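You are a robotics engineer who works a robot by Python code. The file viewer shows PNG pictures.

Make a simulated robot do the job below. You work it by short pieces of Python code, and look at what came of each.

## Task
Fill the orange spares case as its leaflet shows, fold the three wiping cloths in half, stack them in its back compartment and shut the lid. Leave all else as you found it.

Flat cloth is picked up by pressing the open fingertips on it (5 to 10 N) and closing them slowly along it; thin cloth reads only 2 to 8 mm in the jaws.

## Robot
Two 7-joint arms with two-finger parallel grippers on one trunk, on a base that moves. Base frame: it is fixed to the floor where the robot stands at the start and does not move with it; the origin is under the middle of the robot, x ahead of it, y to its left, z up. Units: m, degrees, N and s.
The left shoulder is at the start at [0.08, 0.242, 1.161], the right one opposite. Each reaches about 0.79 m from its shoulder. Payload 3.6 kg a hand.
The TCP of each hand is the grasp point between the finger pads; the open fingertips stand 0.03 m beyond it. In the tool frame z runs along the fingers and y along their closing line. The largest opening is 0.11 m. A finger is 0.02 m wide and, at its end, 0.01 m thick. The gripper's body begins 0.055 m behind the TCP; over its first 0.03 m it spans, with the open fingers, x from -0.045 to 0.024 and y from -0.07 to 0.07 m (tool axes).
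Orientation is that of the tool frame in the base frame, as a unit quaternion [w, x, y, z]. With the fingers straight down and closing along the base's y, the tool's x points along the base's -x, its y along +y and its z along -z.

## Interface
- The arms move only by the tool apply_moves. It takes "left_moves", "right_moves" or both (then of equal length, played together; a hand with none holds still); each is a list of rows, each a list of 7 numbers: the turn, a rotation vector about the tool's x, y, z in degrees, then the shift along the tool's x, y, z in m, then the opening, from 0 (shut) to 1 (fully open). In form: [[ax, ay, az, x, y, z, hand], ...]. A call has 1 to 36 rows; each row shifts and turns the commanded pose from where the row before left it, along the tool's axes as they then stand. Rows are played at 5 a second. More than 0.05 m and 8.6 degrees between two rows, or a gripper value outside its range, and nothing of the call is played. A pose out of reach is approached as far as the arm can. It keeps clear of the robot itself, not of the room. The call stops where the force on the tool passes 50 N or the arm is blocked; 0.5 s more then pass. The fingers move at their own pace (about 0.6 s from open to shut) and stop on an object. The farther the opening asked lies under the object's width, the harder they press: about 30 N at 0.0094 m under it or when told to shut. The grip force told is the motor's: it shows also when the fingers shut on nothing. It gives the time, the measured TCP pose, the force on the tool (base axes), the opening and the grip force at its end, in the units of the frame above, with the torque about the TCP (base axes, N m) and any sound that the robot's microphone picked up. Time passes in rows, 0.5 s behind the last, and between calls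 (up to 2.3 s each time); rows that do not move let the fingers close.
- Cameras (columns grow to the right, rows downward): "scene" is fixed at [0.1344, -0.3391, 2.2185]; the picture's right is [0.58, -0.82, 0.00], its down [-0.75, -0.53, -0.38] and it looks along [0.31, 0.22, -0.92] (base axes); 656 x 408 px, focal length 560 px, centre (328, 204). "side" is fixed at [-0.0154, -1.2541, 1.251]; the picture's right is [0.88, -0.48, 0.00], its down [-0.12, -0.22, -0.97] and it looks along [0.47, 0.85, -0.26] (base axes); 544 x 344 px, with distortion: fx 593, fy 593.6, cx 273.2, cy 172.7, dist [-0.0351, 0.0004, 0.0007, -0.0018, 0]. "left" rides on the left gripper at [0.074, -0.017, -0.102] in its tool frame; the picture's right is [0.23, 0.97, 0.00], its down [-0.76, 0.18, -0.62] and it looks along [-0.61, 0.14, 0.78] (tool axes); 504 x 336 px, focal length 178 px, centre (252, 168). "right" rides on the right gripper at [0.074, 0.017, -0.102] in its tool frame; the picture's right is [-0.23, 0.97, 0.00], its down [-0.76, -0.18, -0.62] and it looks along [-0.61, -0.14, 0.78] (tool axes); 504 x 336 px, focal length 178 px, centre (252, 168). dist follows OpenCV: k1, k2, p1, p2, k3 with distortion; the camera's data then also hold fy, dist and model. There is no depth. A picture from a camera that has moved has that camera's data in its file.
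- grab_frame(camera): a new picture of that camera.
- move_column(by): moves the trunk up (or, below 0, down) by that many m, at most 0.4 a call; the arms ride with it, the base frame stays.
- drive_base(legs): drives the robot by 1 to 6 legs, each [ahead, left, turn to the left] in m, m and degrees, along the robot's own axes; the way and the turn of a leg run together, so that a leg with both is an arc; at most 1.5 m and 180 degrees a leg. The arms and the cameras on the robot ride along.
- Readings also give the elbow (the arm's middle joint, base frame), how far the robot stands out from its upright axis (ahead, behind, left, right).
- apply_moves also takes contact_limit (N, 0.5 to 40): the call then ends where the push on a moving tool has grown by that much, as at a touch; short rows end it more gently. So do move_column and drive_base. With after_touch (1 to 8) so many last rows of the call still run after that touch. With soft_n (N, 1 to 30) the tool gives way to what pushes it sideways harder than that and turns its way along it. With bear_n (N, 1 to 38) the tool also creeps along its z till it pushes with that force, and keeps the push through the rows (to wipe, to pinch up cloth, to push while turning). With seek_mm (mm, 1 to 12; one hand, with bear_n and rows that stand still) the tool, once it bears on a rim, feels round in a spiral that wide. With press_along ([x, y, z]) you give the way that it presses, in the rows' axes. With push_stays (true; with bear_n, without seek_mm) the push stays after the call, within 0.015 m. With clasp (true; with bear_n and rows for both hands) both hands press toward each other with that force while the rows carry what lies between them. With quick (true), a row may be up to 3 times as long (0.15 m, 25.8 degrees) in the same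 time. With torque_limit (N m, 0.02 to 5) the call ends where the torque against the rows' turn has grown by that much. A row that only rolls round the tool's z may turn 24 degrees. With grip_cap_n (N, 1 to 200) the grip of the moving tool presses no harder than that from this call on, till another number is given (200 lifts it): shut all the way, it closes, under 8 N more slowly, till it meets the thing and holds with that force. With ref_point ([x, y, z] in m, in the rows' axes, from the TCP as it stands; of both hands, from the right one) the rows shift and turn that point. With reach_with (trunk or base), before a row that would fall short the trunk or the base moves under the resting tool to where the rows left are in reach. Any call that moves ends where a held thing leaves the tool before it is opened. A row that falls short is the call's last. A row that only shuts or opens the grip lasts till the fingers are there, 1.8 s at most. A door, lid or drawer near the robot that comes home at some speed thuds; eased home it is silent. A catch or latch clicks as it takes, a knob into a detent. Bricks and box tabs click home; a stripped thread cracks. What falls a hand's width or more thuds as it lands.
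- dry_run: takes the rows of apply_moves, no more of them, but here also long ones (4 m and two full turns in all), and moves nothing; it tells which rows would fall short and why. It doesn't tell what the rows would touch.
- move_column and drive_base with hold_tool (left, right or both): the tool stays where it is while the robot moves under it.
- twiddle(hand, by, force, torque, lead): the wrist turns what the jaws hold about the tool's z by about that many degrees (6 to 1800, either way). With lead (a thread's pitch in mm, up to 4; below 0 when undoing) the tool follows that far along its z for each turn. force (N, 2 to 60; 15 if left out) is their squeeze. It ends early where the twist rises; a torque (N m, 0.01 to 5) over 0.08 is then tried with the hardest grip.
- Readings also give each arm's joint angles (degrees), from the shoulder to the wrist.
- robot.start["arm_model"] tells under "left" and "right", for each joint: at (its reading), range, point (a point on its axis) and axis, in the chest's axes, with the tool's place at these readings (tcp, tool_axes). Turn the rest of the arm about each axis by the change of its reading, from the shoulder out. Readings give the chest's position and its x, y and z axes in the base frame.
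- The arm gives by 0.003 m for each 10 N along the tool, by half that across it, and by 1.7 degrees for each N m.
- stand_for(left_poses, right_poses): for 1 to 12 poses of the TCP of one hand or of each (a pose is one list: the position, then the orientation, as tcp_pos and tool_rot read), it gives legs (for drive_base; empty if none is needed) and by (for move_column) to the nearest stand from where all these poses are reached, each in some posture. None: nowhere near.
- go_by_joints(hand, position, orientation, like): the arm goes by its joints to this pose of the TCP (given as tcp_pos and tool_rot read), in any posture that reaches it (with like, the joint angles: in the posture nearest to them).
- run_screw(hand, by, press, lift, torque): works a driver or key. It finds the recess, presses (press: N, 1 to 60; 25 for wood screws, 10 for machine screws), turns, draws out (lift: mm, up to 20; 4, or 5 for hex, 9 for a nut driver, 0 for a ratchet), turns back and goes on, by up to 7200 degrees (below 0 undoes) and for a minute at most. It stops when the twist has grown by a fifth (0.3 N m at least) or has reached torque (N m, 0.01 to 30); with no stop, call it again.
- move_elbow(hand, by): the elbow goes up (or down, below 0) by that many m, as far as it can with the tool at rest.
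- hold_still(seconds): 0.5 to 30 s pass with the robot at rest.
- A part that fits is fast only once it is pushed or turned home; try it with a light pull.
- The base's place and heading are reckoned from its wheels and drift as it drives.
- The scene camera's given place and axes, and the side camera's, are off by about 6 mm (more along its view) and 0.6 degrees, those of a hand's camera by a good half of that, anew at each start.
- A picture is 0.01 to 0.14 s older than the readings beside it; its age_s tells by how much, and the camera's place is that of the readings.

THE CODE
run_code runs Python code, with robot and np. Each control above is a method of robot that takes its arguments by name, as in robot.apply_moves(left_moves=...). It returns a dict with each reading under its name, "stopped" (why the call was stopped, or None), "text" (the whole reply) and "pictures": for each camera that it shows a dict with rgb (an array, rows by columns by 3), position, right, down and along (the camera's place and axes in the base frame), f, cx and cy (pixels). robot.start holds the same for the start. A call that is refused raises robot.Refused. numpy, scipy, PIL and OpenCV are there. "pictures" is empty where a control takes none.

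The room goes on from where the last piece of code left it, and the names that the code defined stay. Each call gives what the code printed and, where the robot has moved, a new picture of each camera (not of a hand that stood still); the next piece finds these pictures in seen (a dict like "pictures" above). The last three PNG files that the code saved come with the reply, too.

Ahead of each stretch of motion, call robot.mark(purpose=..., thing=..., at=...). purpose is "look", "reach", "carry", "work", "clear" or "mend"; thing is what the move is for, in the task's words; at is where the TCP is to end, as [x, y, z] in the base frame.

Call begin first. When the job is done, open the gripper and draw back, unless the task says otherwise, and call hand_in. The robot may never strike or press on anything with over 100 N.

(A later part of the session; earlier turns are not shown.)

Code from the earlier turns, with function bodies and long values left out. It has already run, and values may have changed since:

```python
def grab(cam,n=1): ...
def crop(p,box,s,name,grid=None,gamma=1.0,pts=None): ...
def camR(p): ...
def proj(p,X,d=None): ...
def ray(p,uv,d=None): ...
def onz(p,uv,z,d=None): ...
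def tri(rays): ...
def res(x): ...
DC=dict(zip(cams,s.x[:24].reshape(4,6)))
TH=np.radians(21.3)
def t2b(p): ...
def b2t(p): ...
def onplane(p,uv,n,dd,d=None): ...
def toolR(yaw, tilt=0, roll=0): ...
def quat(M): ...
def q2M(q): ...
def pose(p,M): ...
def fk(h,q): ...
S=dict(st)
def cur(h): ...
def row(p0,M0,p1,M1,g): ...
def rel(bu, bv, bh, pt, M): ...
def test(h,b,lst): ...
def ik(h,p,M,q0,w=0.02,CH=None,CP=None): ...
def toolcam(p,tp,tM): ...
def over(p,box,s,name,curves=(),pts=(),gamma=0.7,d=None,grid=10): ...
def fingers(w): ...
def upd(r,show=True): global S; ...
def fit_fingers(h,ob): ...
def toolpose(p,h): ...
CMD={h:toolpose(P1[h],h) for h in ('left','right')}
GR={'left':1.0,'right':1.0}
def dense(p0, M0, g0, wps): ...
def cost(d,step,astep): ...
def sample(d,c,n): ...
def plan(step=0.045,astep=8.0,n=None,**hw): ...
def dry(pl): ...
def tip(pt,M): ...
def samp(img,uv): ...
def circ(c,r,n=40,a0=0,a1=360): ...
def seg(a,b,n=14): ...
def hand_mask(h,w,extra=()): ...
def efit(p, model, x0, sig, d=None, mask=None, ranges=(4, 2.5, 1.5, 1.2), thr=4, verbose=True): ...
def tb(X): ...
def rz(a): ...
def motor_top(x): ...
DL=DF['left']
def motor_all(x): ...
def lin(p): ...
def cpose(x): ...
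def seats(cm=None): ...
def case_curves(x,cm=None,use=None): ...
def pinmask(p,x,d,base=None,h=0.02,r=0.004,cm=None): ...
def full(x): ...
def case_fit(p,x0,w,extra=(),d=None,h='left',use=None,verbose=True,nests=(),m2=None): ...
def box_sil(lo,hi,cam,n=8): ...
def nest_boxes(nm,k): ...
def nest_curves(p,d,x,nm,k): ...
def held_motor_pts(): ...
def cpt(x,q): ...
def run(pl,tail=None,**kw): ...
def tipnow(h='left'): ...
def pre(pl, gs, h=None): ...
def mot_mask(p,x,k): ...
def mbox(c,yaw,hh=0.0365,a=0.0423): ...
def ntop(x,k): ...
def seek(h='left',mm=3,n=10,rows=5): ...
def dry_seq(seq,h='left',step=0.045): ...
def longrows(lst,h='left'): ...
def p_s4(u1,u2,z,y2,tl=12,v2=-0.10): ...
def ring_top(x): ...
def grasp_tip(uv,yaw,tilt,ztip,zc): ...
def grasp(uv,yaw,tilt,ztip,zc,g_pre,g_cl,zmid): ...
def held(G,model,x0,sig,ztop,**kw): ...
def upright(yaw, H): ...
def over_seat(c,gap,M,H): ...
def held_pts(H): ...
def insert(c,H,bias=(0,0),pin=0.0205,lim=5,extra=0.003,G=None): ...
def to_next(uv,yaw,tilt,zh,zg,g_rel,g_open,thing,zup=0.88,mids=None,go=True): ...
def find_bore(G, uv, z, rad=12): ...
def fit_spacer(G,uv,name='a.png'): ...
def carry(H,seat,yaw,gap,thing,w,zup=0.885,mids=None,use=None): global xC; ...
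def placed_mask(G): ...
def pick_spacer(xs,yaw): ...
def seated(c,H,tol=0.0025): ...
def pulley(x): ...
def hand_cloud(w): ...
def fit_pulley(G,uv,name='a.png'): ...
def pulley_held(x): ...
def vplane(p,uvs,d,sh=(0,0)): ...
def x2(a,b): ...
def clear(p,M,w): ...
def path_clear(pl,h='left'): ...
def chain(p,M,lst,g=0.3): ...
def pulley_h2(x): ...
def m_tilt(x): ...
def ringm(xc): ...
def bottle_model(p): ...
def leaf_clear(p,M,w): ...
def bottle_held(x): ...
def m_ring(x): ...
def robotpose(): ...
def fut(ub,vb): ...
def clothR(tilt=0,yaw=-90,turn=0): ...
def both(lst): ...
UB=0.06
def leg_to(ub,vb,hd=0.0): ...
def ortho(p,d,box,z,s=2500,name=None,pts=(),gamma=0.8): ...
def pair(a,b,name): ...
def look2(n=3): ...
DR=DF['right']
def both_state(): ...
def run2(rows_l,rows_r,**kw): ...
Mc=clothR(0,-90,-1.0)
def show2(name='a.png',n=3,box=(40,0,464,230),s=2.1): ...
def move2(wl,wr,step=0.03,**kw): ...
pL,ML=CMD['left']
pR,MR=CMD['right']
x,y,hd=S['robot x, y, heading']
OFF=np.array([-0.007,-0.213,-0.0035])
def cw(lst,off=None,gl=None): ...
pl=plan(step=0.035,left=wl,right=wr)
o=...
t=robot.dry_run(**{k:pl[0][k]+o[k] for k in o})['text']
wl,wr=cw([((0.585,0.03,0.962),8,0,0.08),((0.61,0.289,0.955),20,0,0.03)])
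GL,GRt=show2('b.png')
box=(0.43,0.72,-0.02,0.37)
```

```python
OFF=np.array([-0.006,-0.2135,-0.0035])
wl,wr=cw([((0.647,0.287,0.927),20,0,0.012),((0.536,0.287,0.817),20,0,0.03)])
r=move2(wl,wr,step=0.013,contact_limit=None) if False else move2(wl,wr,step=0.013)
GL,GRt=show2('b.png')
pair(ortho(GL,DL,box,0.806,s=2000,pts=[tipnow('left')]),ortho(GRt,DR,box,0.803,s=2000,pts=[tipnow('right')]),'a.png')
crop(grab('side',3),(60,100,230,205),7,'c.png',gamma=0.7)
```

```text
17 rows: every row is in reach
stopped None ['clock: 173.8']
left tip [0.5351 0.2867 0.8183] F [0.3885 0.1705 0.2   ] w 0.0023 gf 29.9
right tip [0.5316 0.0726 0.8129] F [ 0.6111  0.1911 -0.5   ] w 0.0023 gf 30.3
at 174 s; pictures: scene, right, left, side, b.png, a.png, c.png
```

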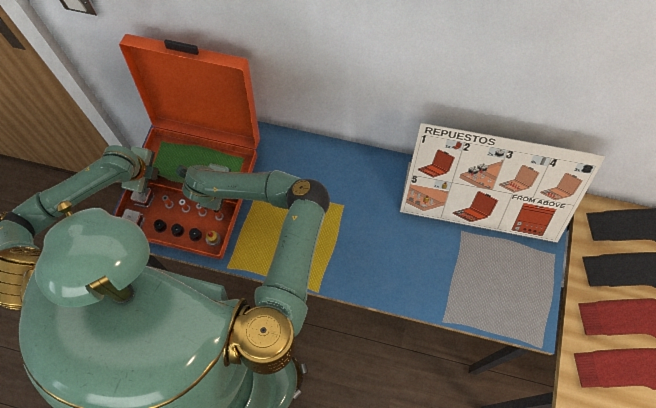

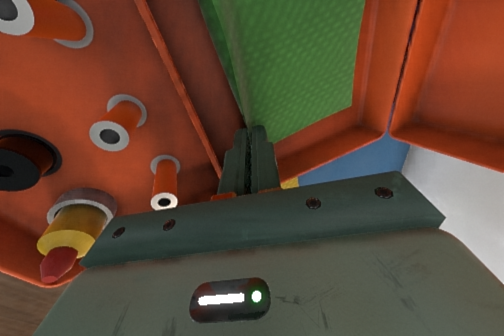

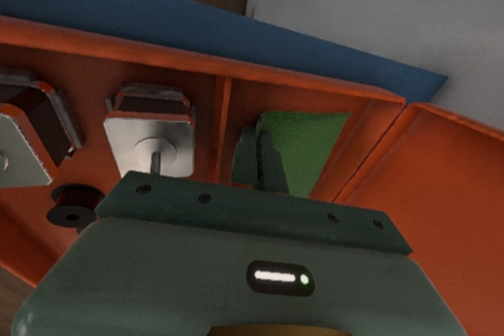

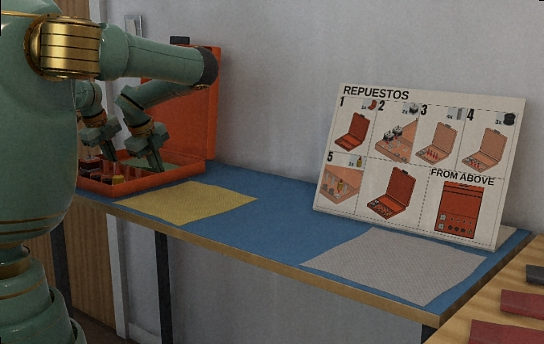

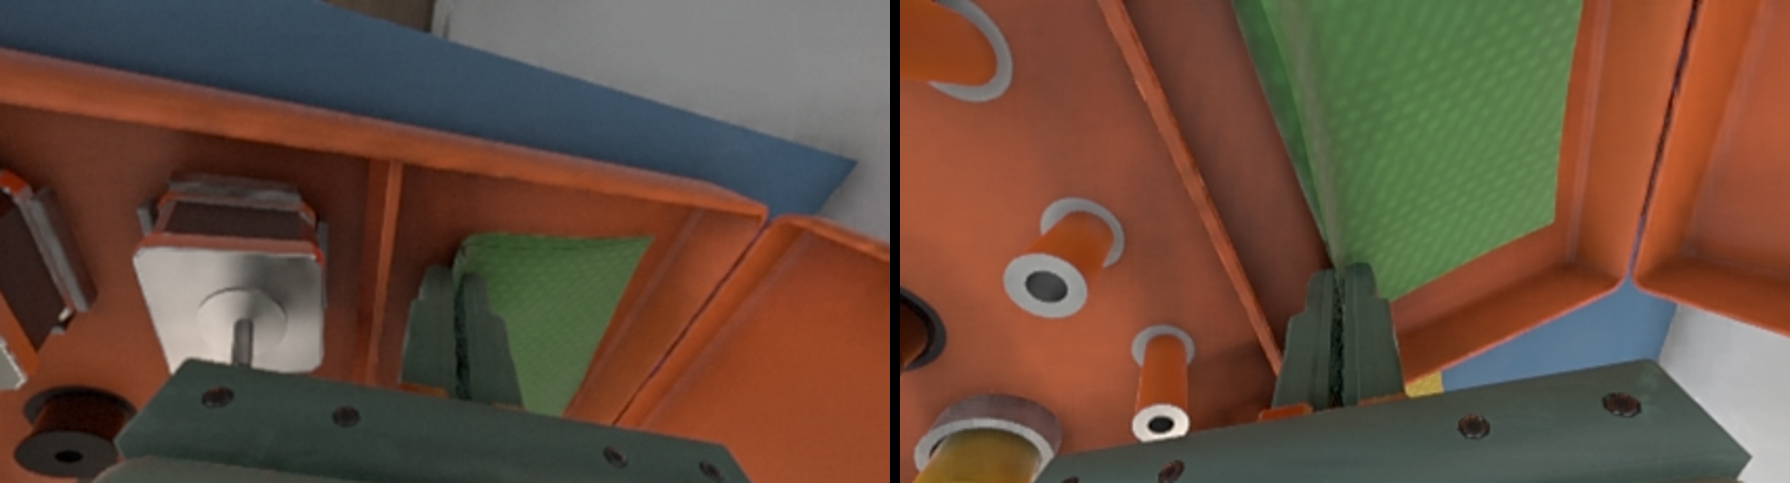

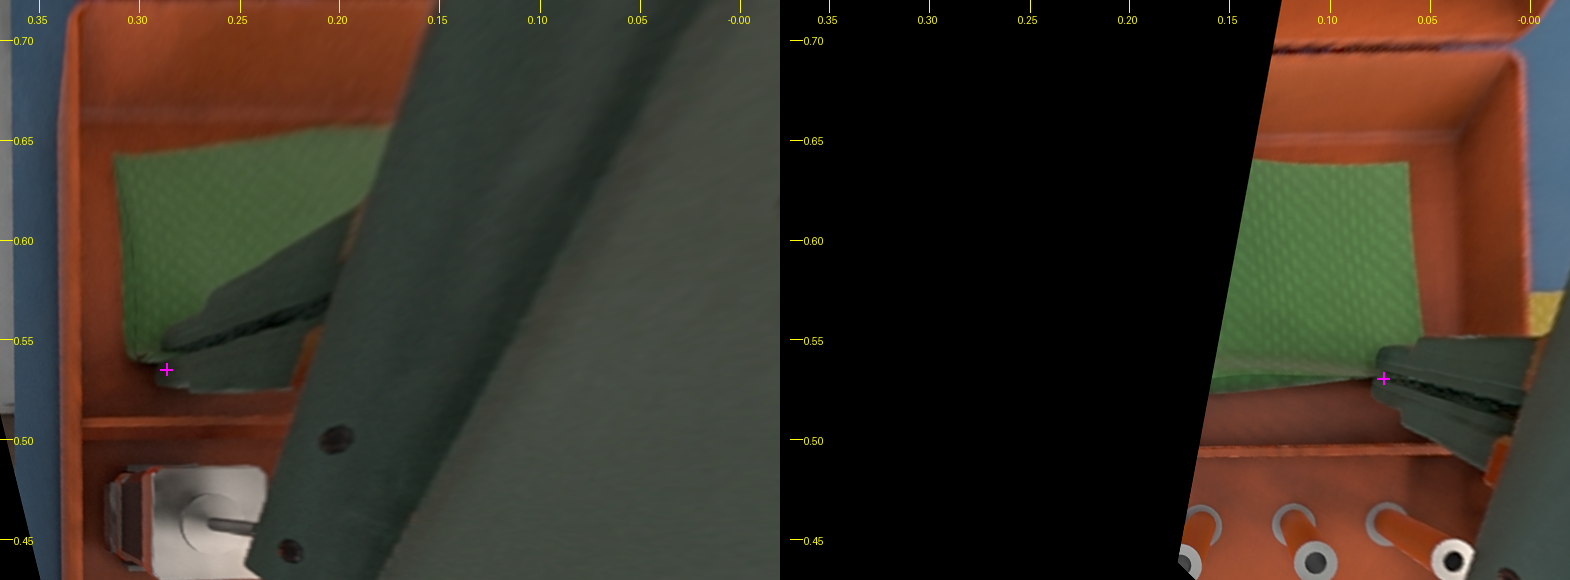

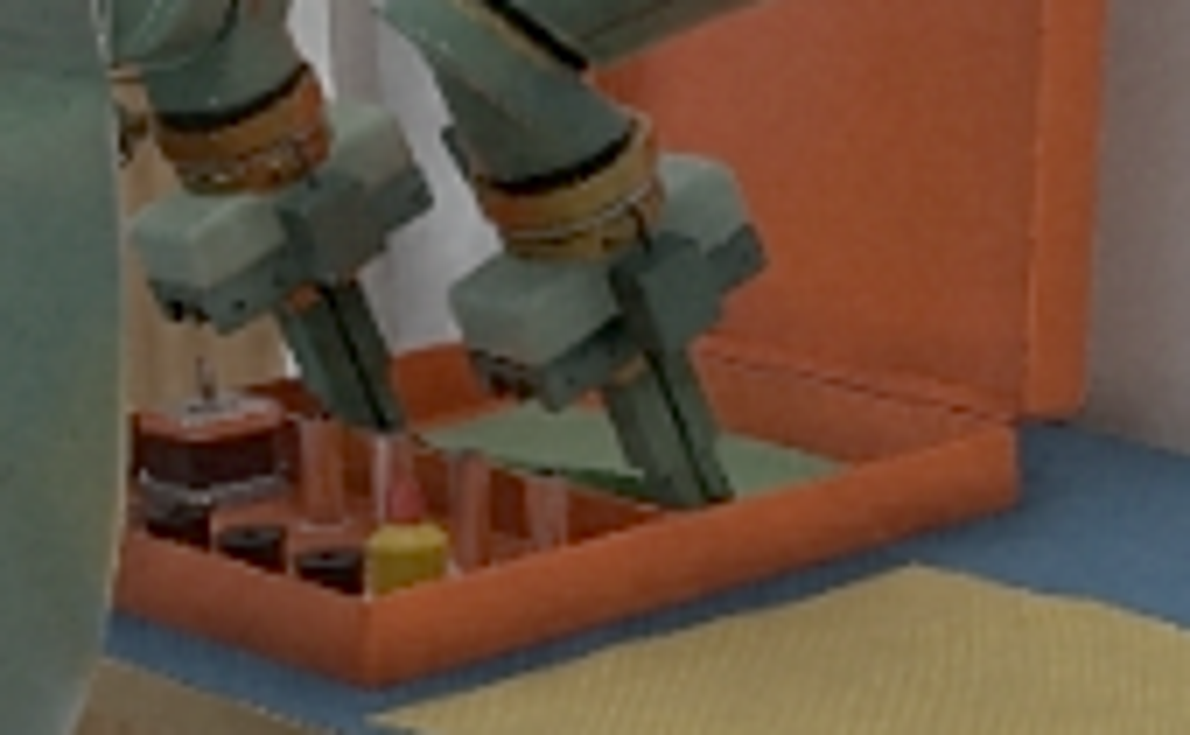

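```python
def release_up(g=0.15,dist=0.075):
    GR['left']=GR['right']=g
    (pL,ML),(pR,MR)=CMD['left'],CMD['right']
    pl=pre(plan(step=0.025,left=[(pL-dist*ML[:,2],ML,g)],right=[(pR-dist*MR[:,2],MR,g)]),[g,g])
    robot.mark(purpose='clear',thing='folded cloth',at=list(pL-dist*ML[:,2]))
    if dry(pl): return run2(pl[0]['left_moves'],pl[0]['right_moves'])
r=release_up()
GL,GRt=show2('b.png')
pair(ortho(GL,DL,box,0.806,s=2000,pts=[tipnow('left')]),ortho(GRt,DR,box,0.803,s=2000,pts=[tipnow('right')]),'a.png')
crop(grab('side',3),(60,100,230,205),7,'c.png',gamma=0.7)
```

```text
6 rows: every row is in reach
stopped None ['clock: 175.7']
left tip [0.5096 0.2864 0.8886] F [ 0.   0.  -0.1] w 0.0164 gf 0.1
right tip [0.5056 0.0721 0.8831] F [ 0.1453  0.3727 -0.6   ] w 0.0164 gf 0.1
at 176 s; pictures: scene, right, left, side, b.png, a.png, c.png
```

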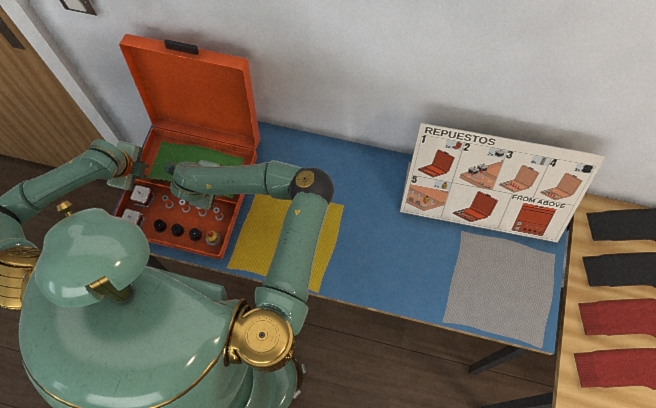

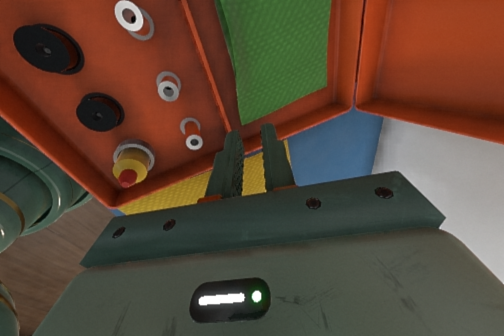

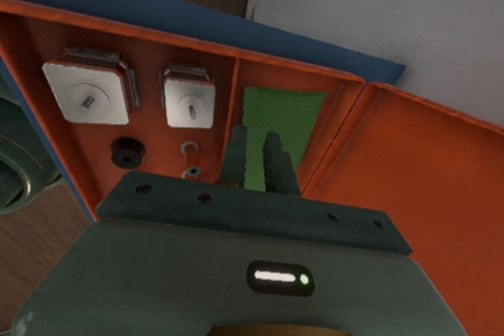

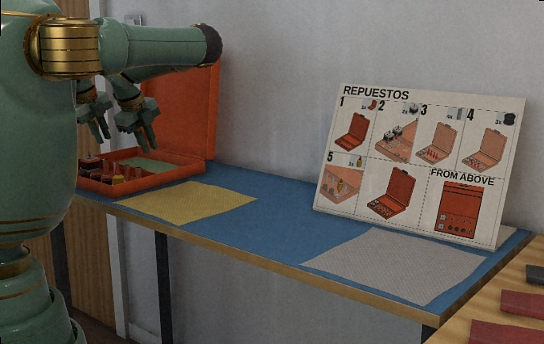

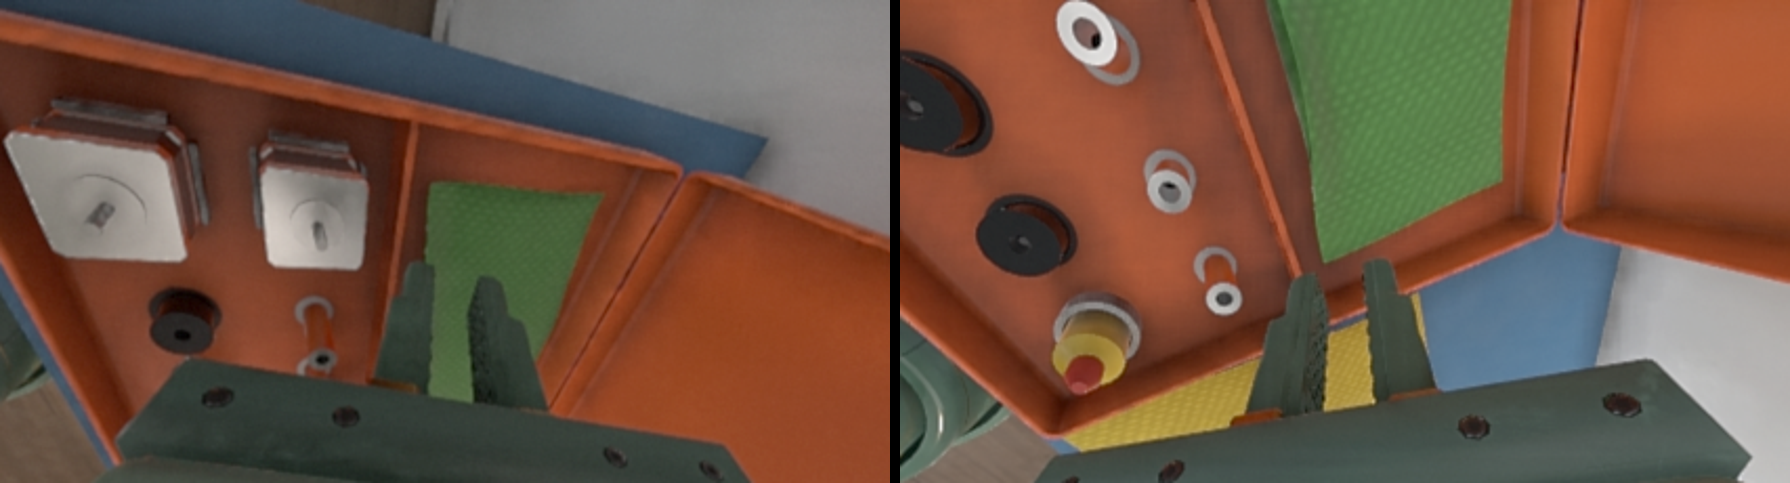

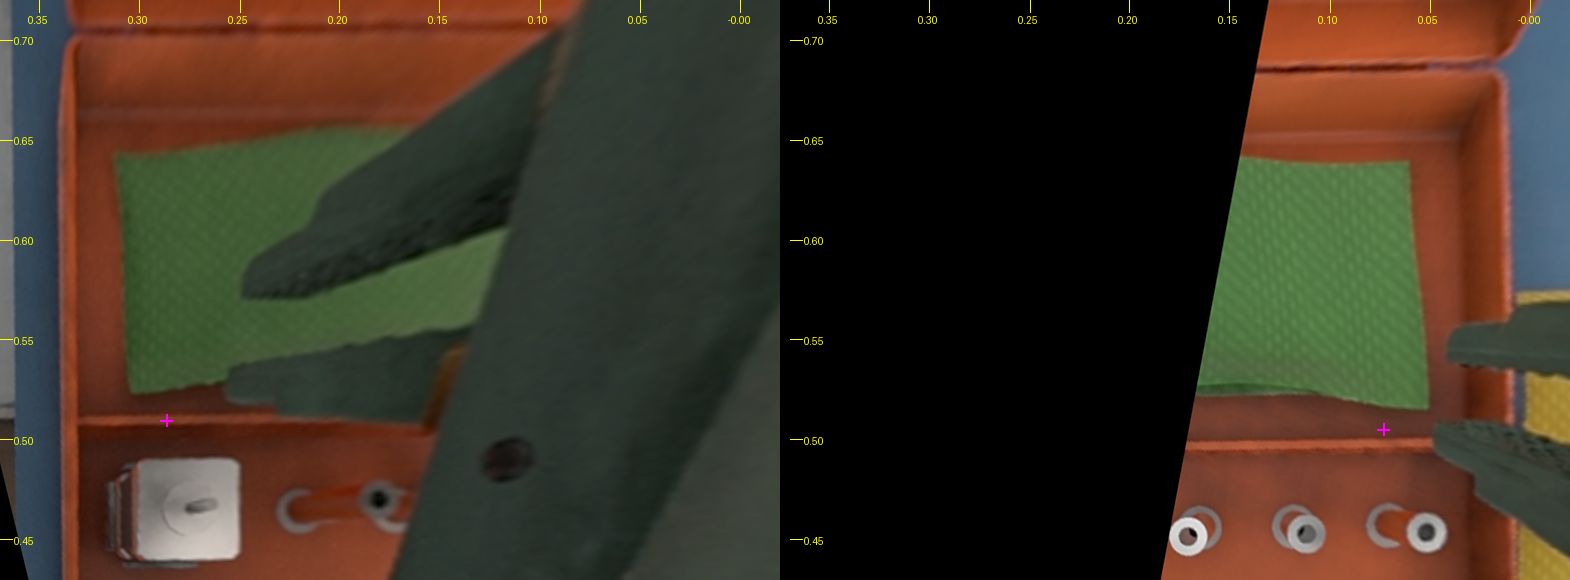

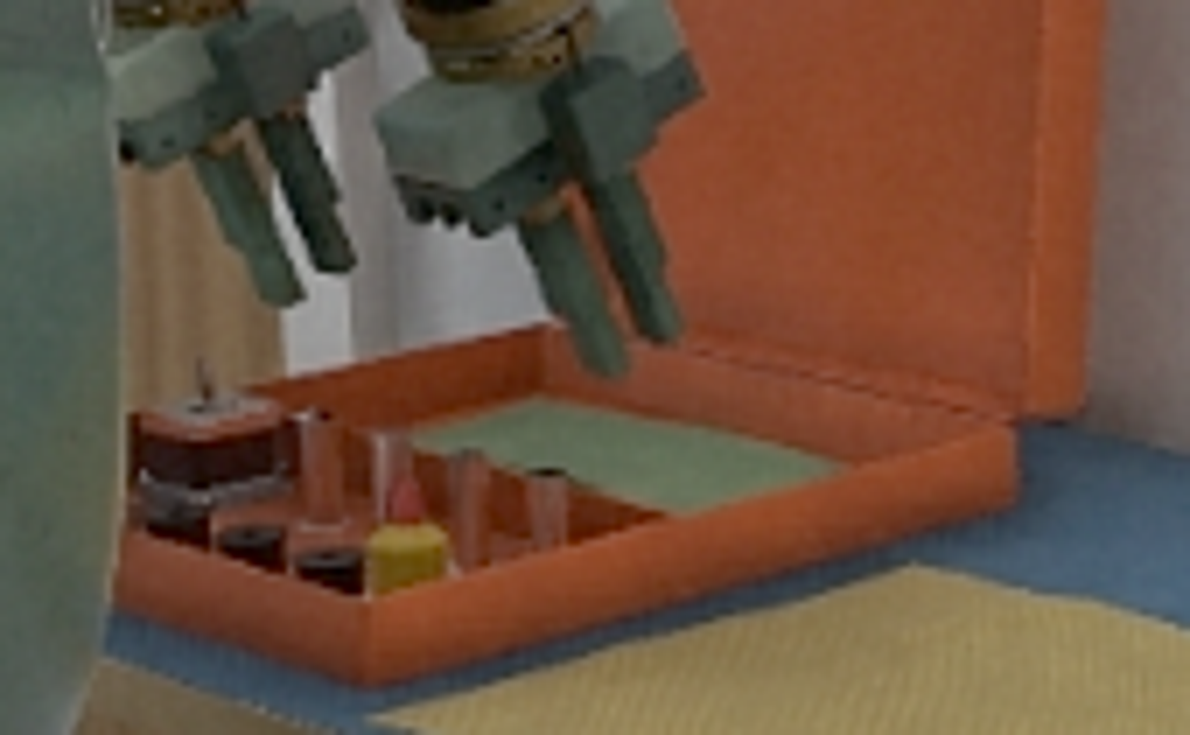

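```python
PL=(0.459,-0.018); PR=(0.448,-0.233)
robot.mark(purpose='reach',thing='yellow cloth',at=list(tip([*PL,0.80],Mc)))
r=move2([(tip([PL[0]+0.008,PL[1],0.885],Mc),Mc,0.45,0.035),(tip([*PL,0.822],Mc),Mc,0.45)],[(tip([PR[0]+0.008,PR[1],0.882],Mc),Mc,0.45,0.035),(tip([*PR,0.819],Mc),Mc,0.45)],step=0.042)
GL,GRt=look2()
bx=(0.30,0.62,-0.275,0.035)
pair(ortho(GL,DL,bx,0.7995,pts=[tipnow('left')]),ortho(GRt,DR,bx,0.7995,pts=[tipnow('right')]),'a.png')
Sc=grab('scene',4); ortho(Sc,DC['scene'],(0.32,0.70,0.0,0.37),0.806,s=2200,name='b.png')
print(S['left_joint angles'],S['right_joint angles'])
```

```text
11 rows: every row is in reach
stopped None ['clock: 178.5']
left tip [ 0.4588 -0.0188  0.8233] F [ 0.2795 -0.109   0.1   ] w 0.0508 gf 0.0
right tip [ 0.4475 -0.2335  0.8197] F [ 0.5022 -0.0885  0.1   ] w 0.0508 gf 0.1
[56.7, -0.9, -69.3, 88.9, 95.2, -132.9, 33.5] [95.1, 59.6, -116.2, 120.1, -129.1, 78.3, -46.2]
at 179 s; pictures: scene, right, left, side, a.png, b.png
```

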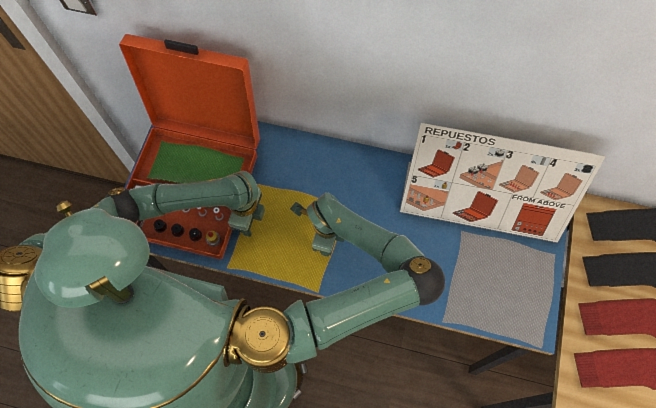

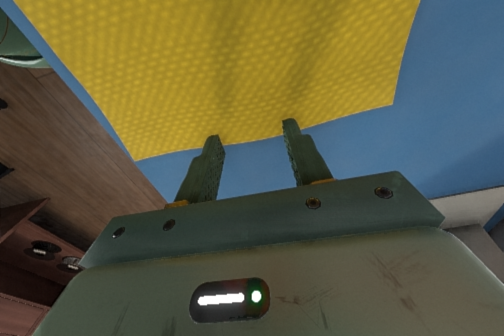

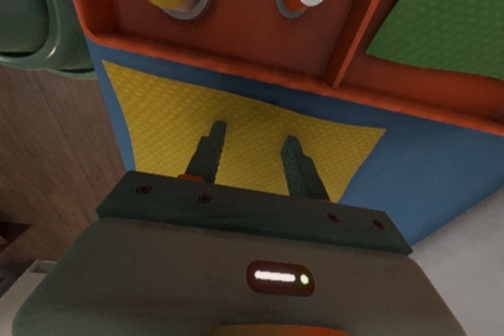

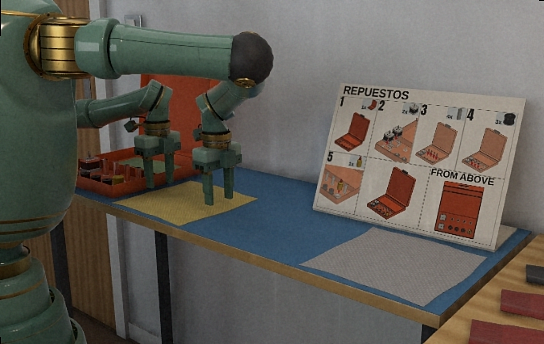

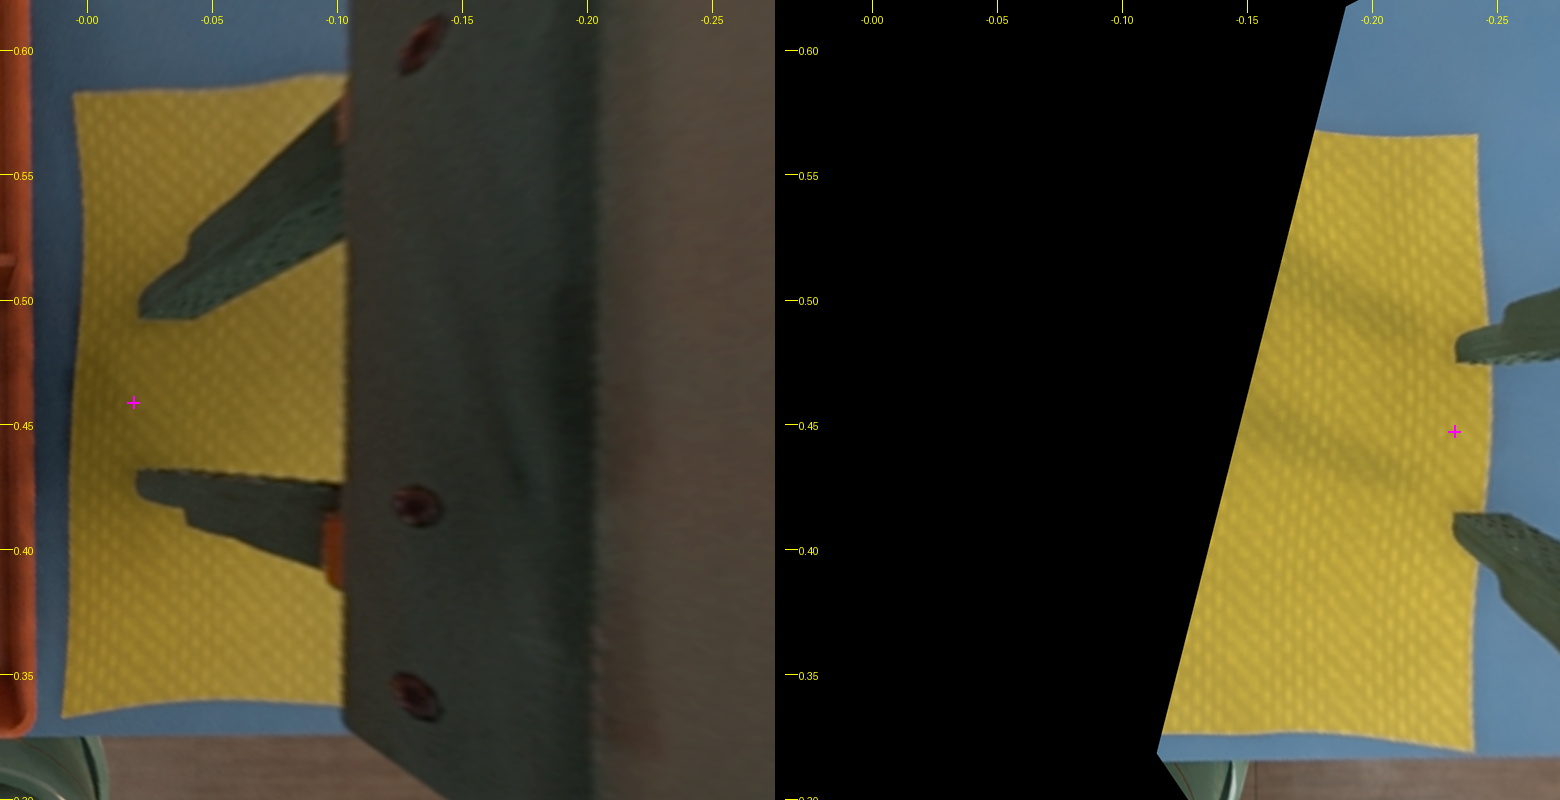

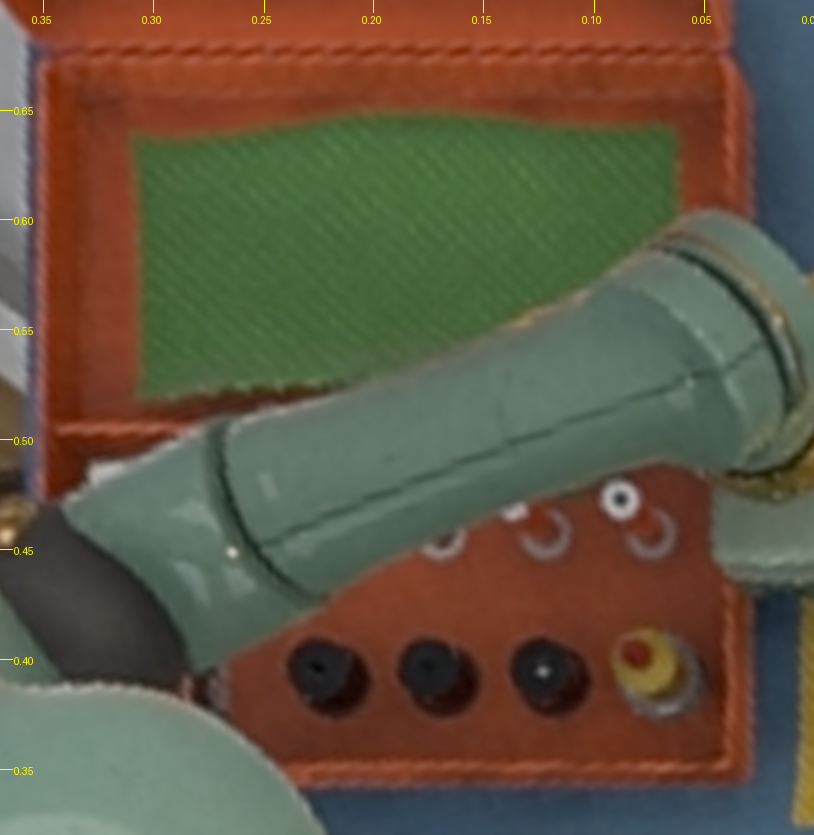

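```python
def pinch(PL,PR,thing):
    r=move2([(tip([*PL,0.8075],Mc),Mc,0.45)],[(tip([*PR,0.804],Mc),Mc,0.45)],step=0.012)
    robot.mark(purpose='work',thing='pinch the %s on its centre line'%thing,at=list(tip([*PL,0.80],Mc)))
    z=[[0,0,0,0,0,0,0.45]]*5
    r=run2(z,z,bear_n=7)
    assert min(S['left_force'][2],S['right_force'][2])>4
    z=[[0,0,0,0,0,0,float(g)] for g in list(np.linspace(0.40,0.0,10))+[0]]
    return run2(z,z,bear_n=7)
r=pinch((0.4595,-0.014),(0.444,-0.230),'yellow cloth')
GL,GRt=look2()
pair(ortho(GL,DL,bx,0.7995,s=2000,pts=[tipnow('left')]),ortho(GRt,DR,bx,0.797,s=2000,pts=[tipnow('right')]),'a.png')
crop(grab('side',3),(90,130,290,240),6,'b.png',gamma=0.7)
```

```text
2 rows: every row is in reach
stopped None ['clock: 179.9']
left tip [ 0.4594 -0.0132  0.8086] F [ 0.1863 -0.0727 -0.1   ] w 0.0508 gf 0.1
right tip [ 0.4446 -0.2306  0.8036] F [ 0.409  -0.0521  0.    ] w 0.0508 gf 0.1
stopped None ['clock: 181.3']
left tip [ 0.4588 -0.0134  0.8024] F [-0.2936  1.7245  9.3   ] w 0.0486 gf 2.6
right tip [ 0.4436 -0.2311  0.7981] F [-1.4197 -1.1638  8.8   ] w 0.0479 gf 1.3
stopped stopped in row 9 (left hand): the held thing left the tool; the commanded pose is now the measured one ['clock: 185.3', 'stopped in row 9 (left hand): the held thing left the tool; the commanded pose is now the measured one']
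left tip [ 0.4591 -0.0137  0.8027] F [-0.0363 -0.0932  1.4   ] w 0.0052 gf 0.1
right tip [ 0.4451 -0.2302  0.7987] F [0.6838 0.3774 0.8   ] w 0.0043 gf 0.3
at 185 s; pictures: scene, right, left, side, a.png, b.png
```

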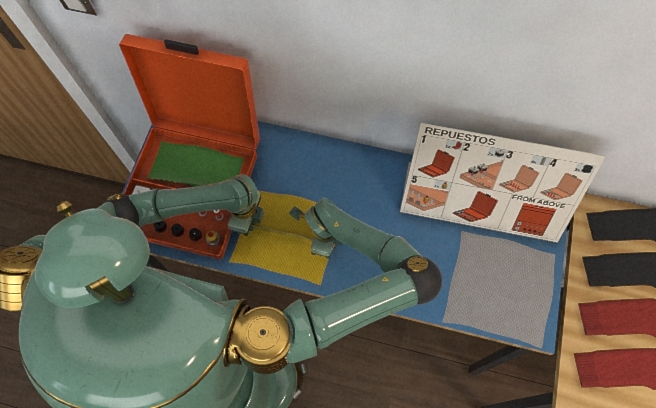

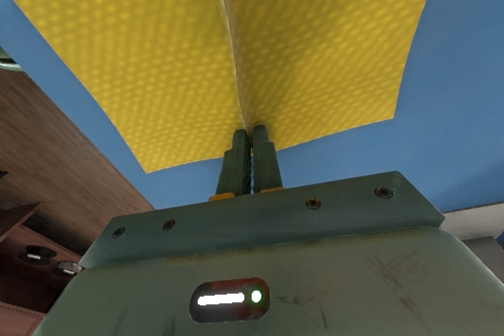

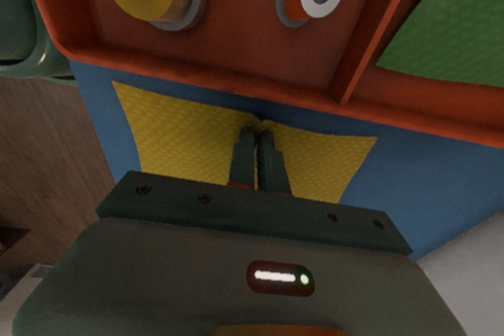

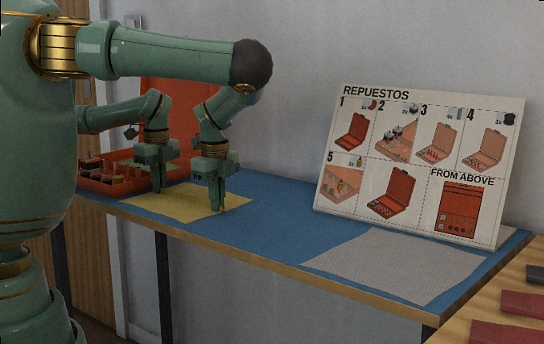

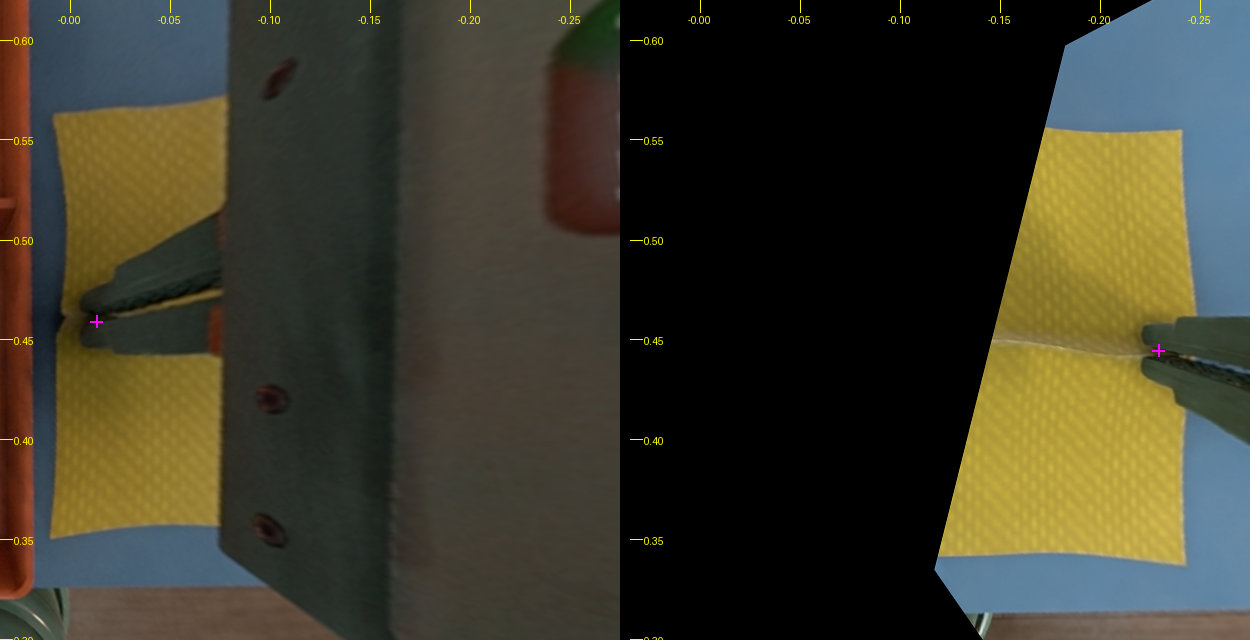

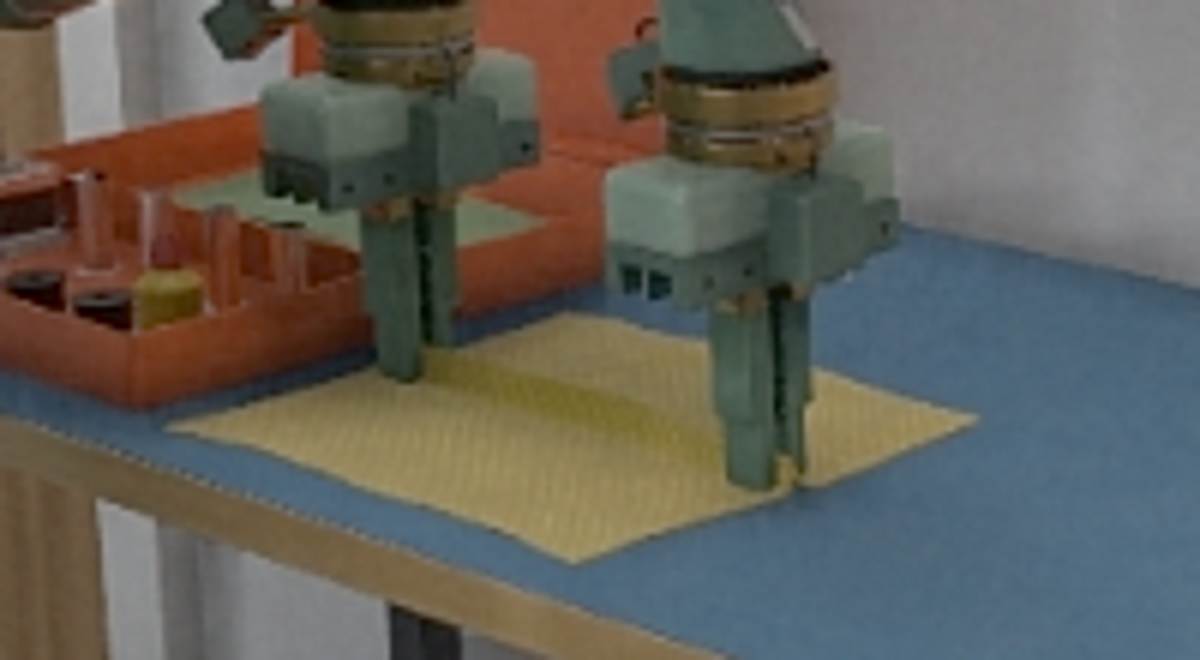

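```python
z=[[0,0,0,0,0,0,0.0]]*3
r=run2(z,z,bear_n=6)
GL,GRt=show2()
```

```text
stopped None ['clock: 186.4']
left tip [ 0.4595 -0.0135  0.8026] F [-0.6253  1.4244  6.2   ] w 0.0023 gf 29.9
right tip [ 0.4452 -0.2302  0.7985] F [-0.4406 -0.5795  5.7   ] w 0.0025 gf 29.8
at 186 s; pictures: scene, side, a.png
```

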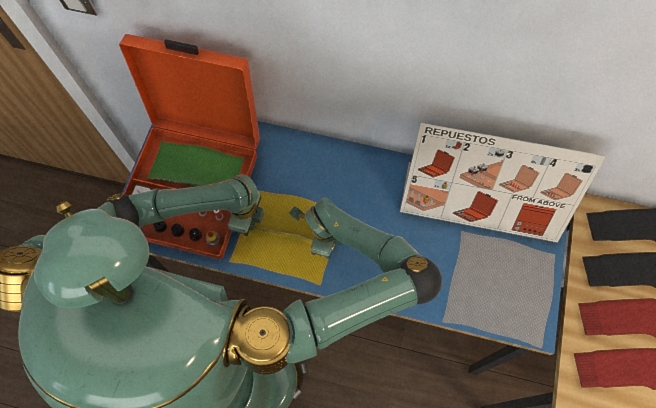

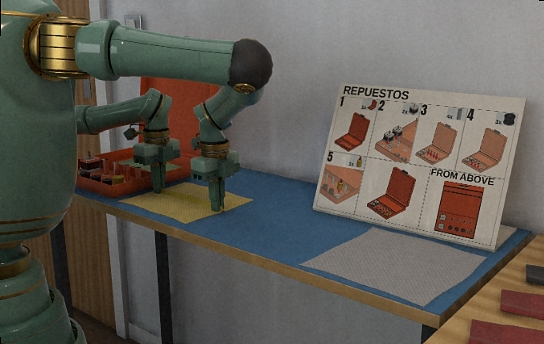

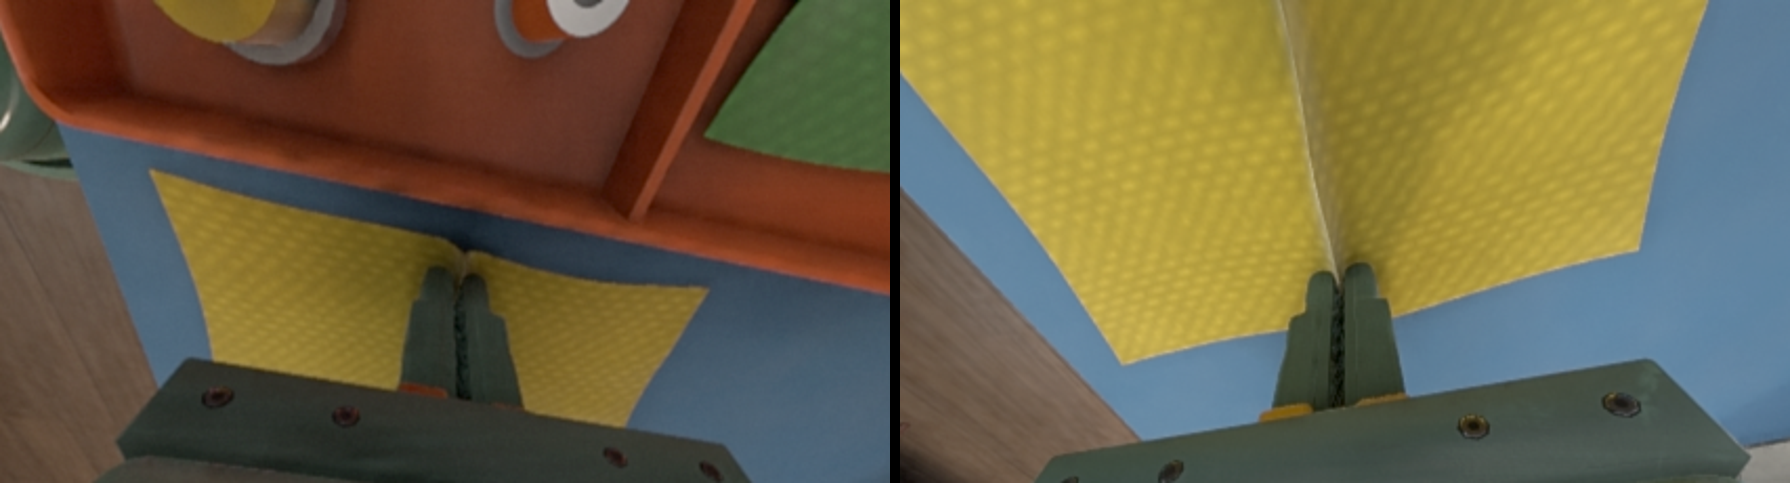

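```python
tl_,tr_=tipnow('left'),tipnow('right')
OFF=np.array([-0.007,-0.2145,-0.0035])
wl,wr=cw([((0.585,0.03,0.966),8,0,0.07),((0.61,0.288,0.958),20,0,0.03)])
ML,MR=CMD['left'][1],CMD['right'][1]
wl=[(tip(tl_+[0,0,0.16],ML),ML,0,0.04)]+wl; wr=[(tip(tr_+[0,0.0015,0.16],MR),MR,0,0.04)]+wr
robot.mark(purpose='carry',thing='fold the yellow cloth and take it to the back compartment',at=list(tip([0.536,0.287,0.82],clothR(20))))
r=move2(wl,wr,step=0.03)
GL,GRt=show2('b.png')
pair(ortho(GL,DL,box,0.806,s=2000,pts=[tipnow('left')]),ortho(GRt,DR,box,0.803,s=2000,pts=[tipnow('right')]),'a.png')
crop(grab('side',3),(60,70,230,205),6,'c.png',gamma=0.7)
```

```text
20 rows: every row is in reach
stopped None ['clock: 191.7']
left tip [0.6097 0.2865 0.9568] F [ 0.1658  0.15   -0.1   ] w 0.0023 gf 30.1
right tip [0.603  0.072  0.9519] F [ 0.259   0.1137 -0.5   ] w 0.0025 gf 29.8
at 192 s; pictures: scene, right, left, side, b.png, a.png, c.png
```

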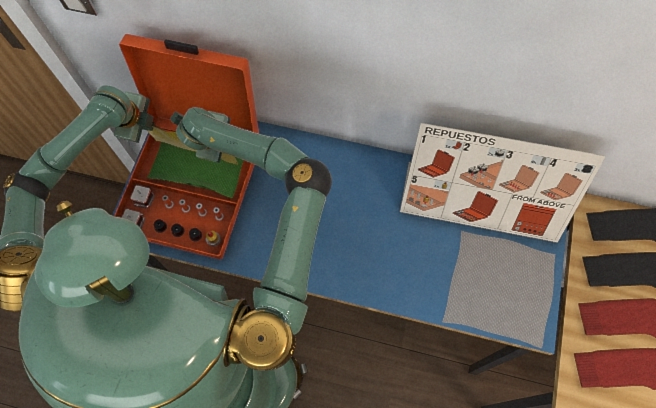

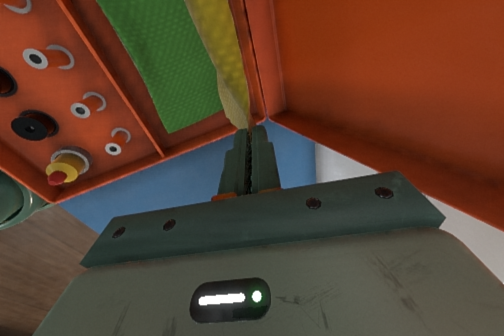

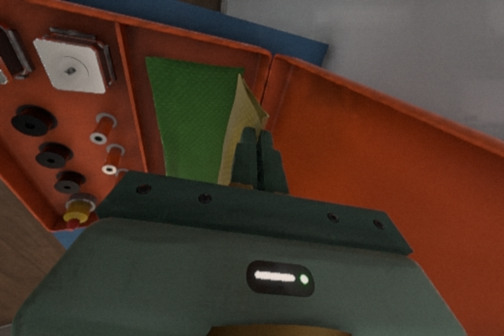

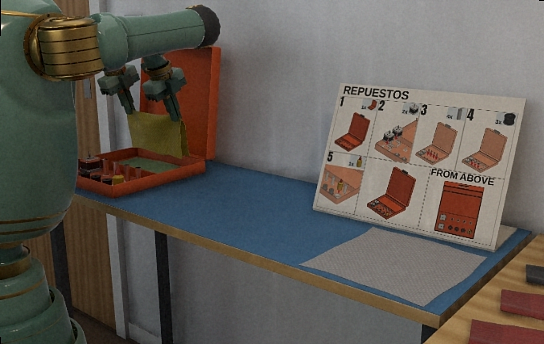

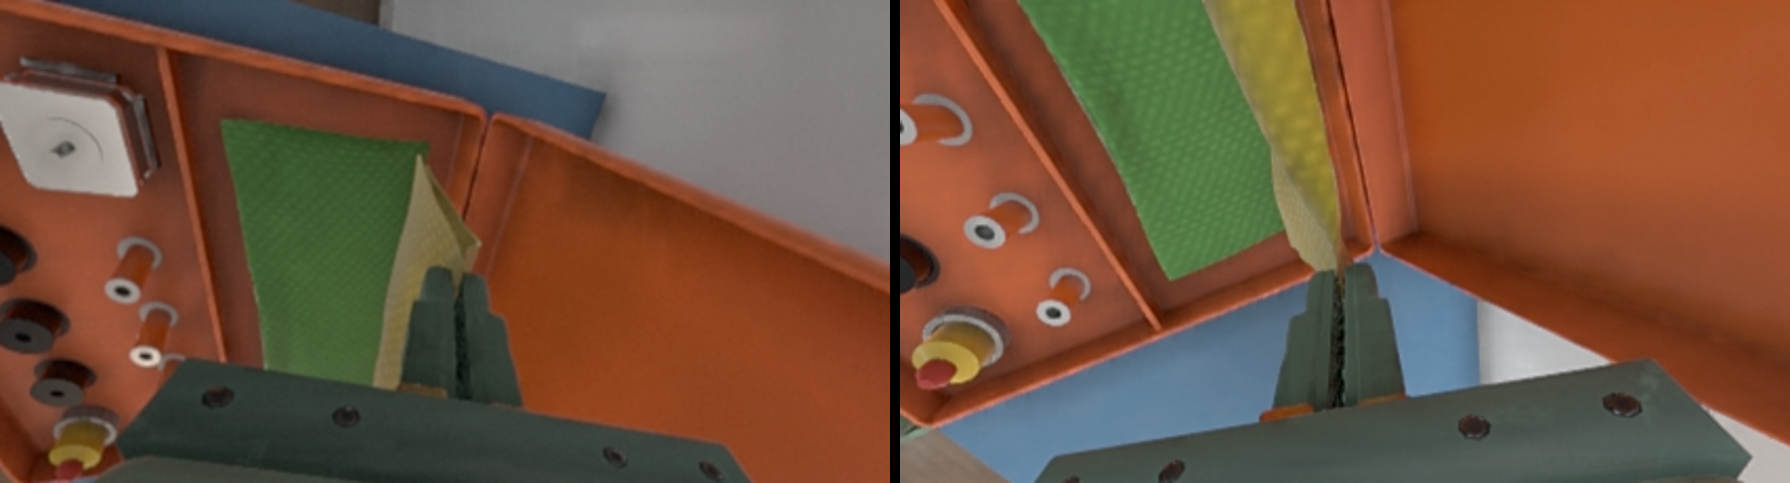

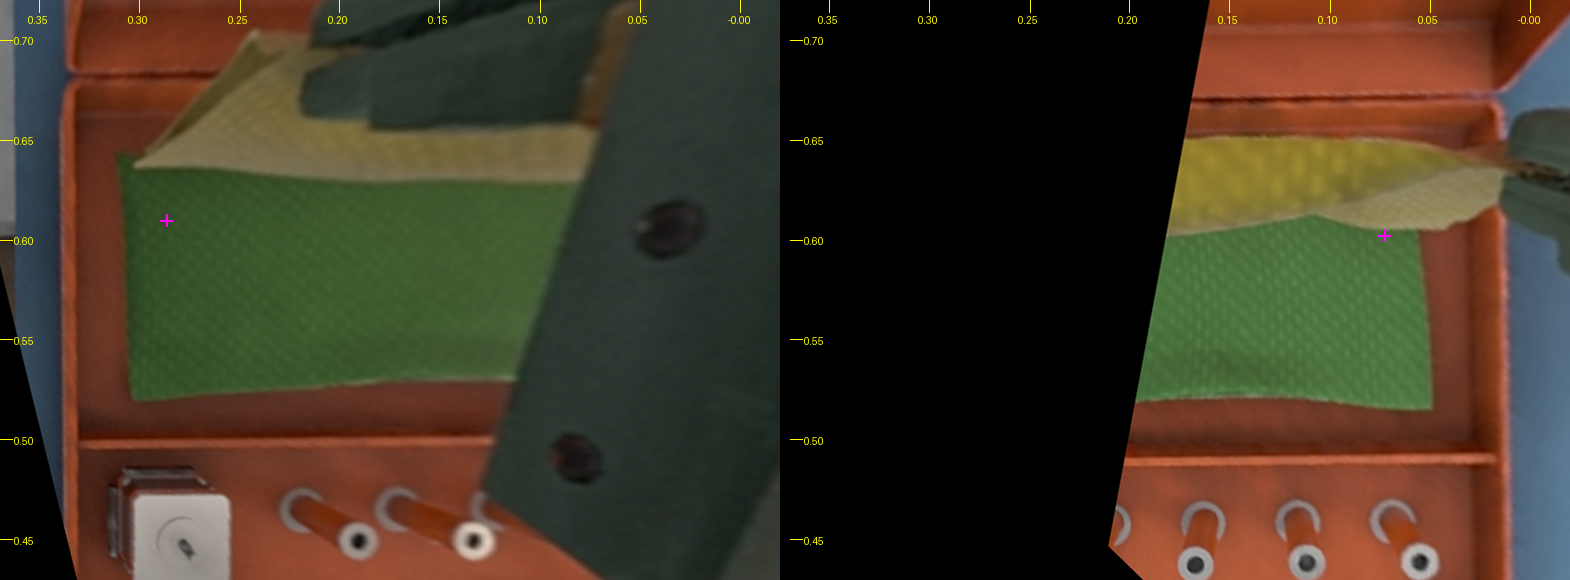

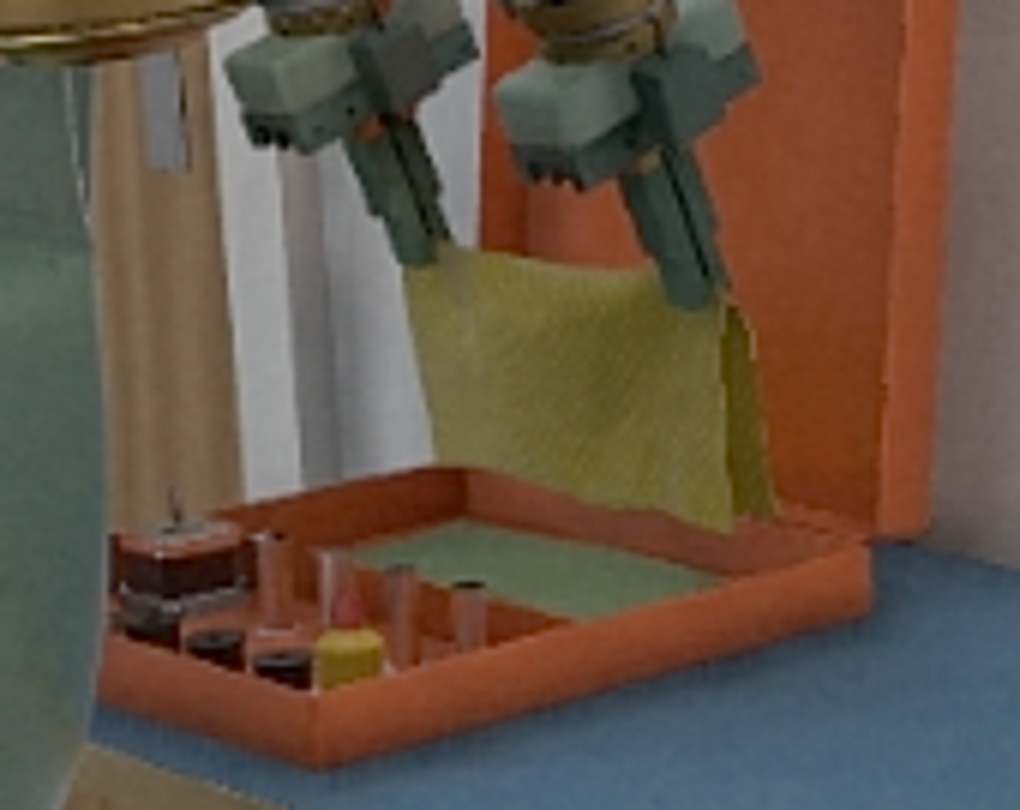

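```python
import inspect
print(OFF, GR)
print(tipnow('left'), tipnow('right'))
```

```text
[-0.007  -0.2145 -0.0035] {'left': 0.0, 'right': 0.0}
[0.6098 0.2868 0.9554] [0.6024 0.0726 0.952 ]
at 192 s; pictures: none, as the robot has not moved
```

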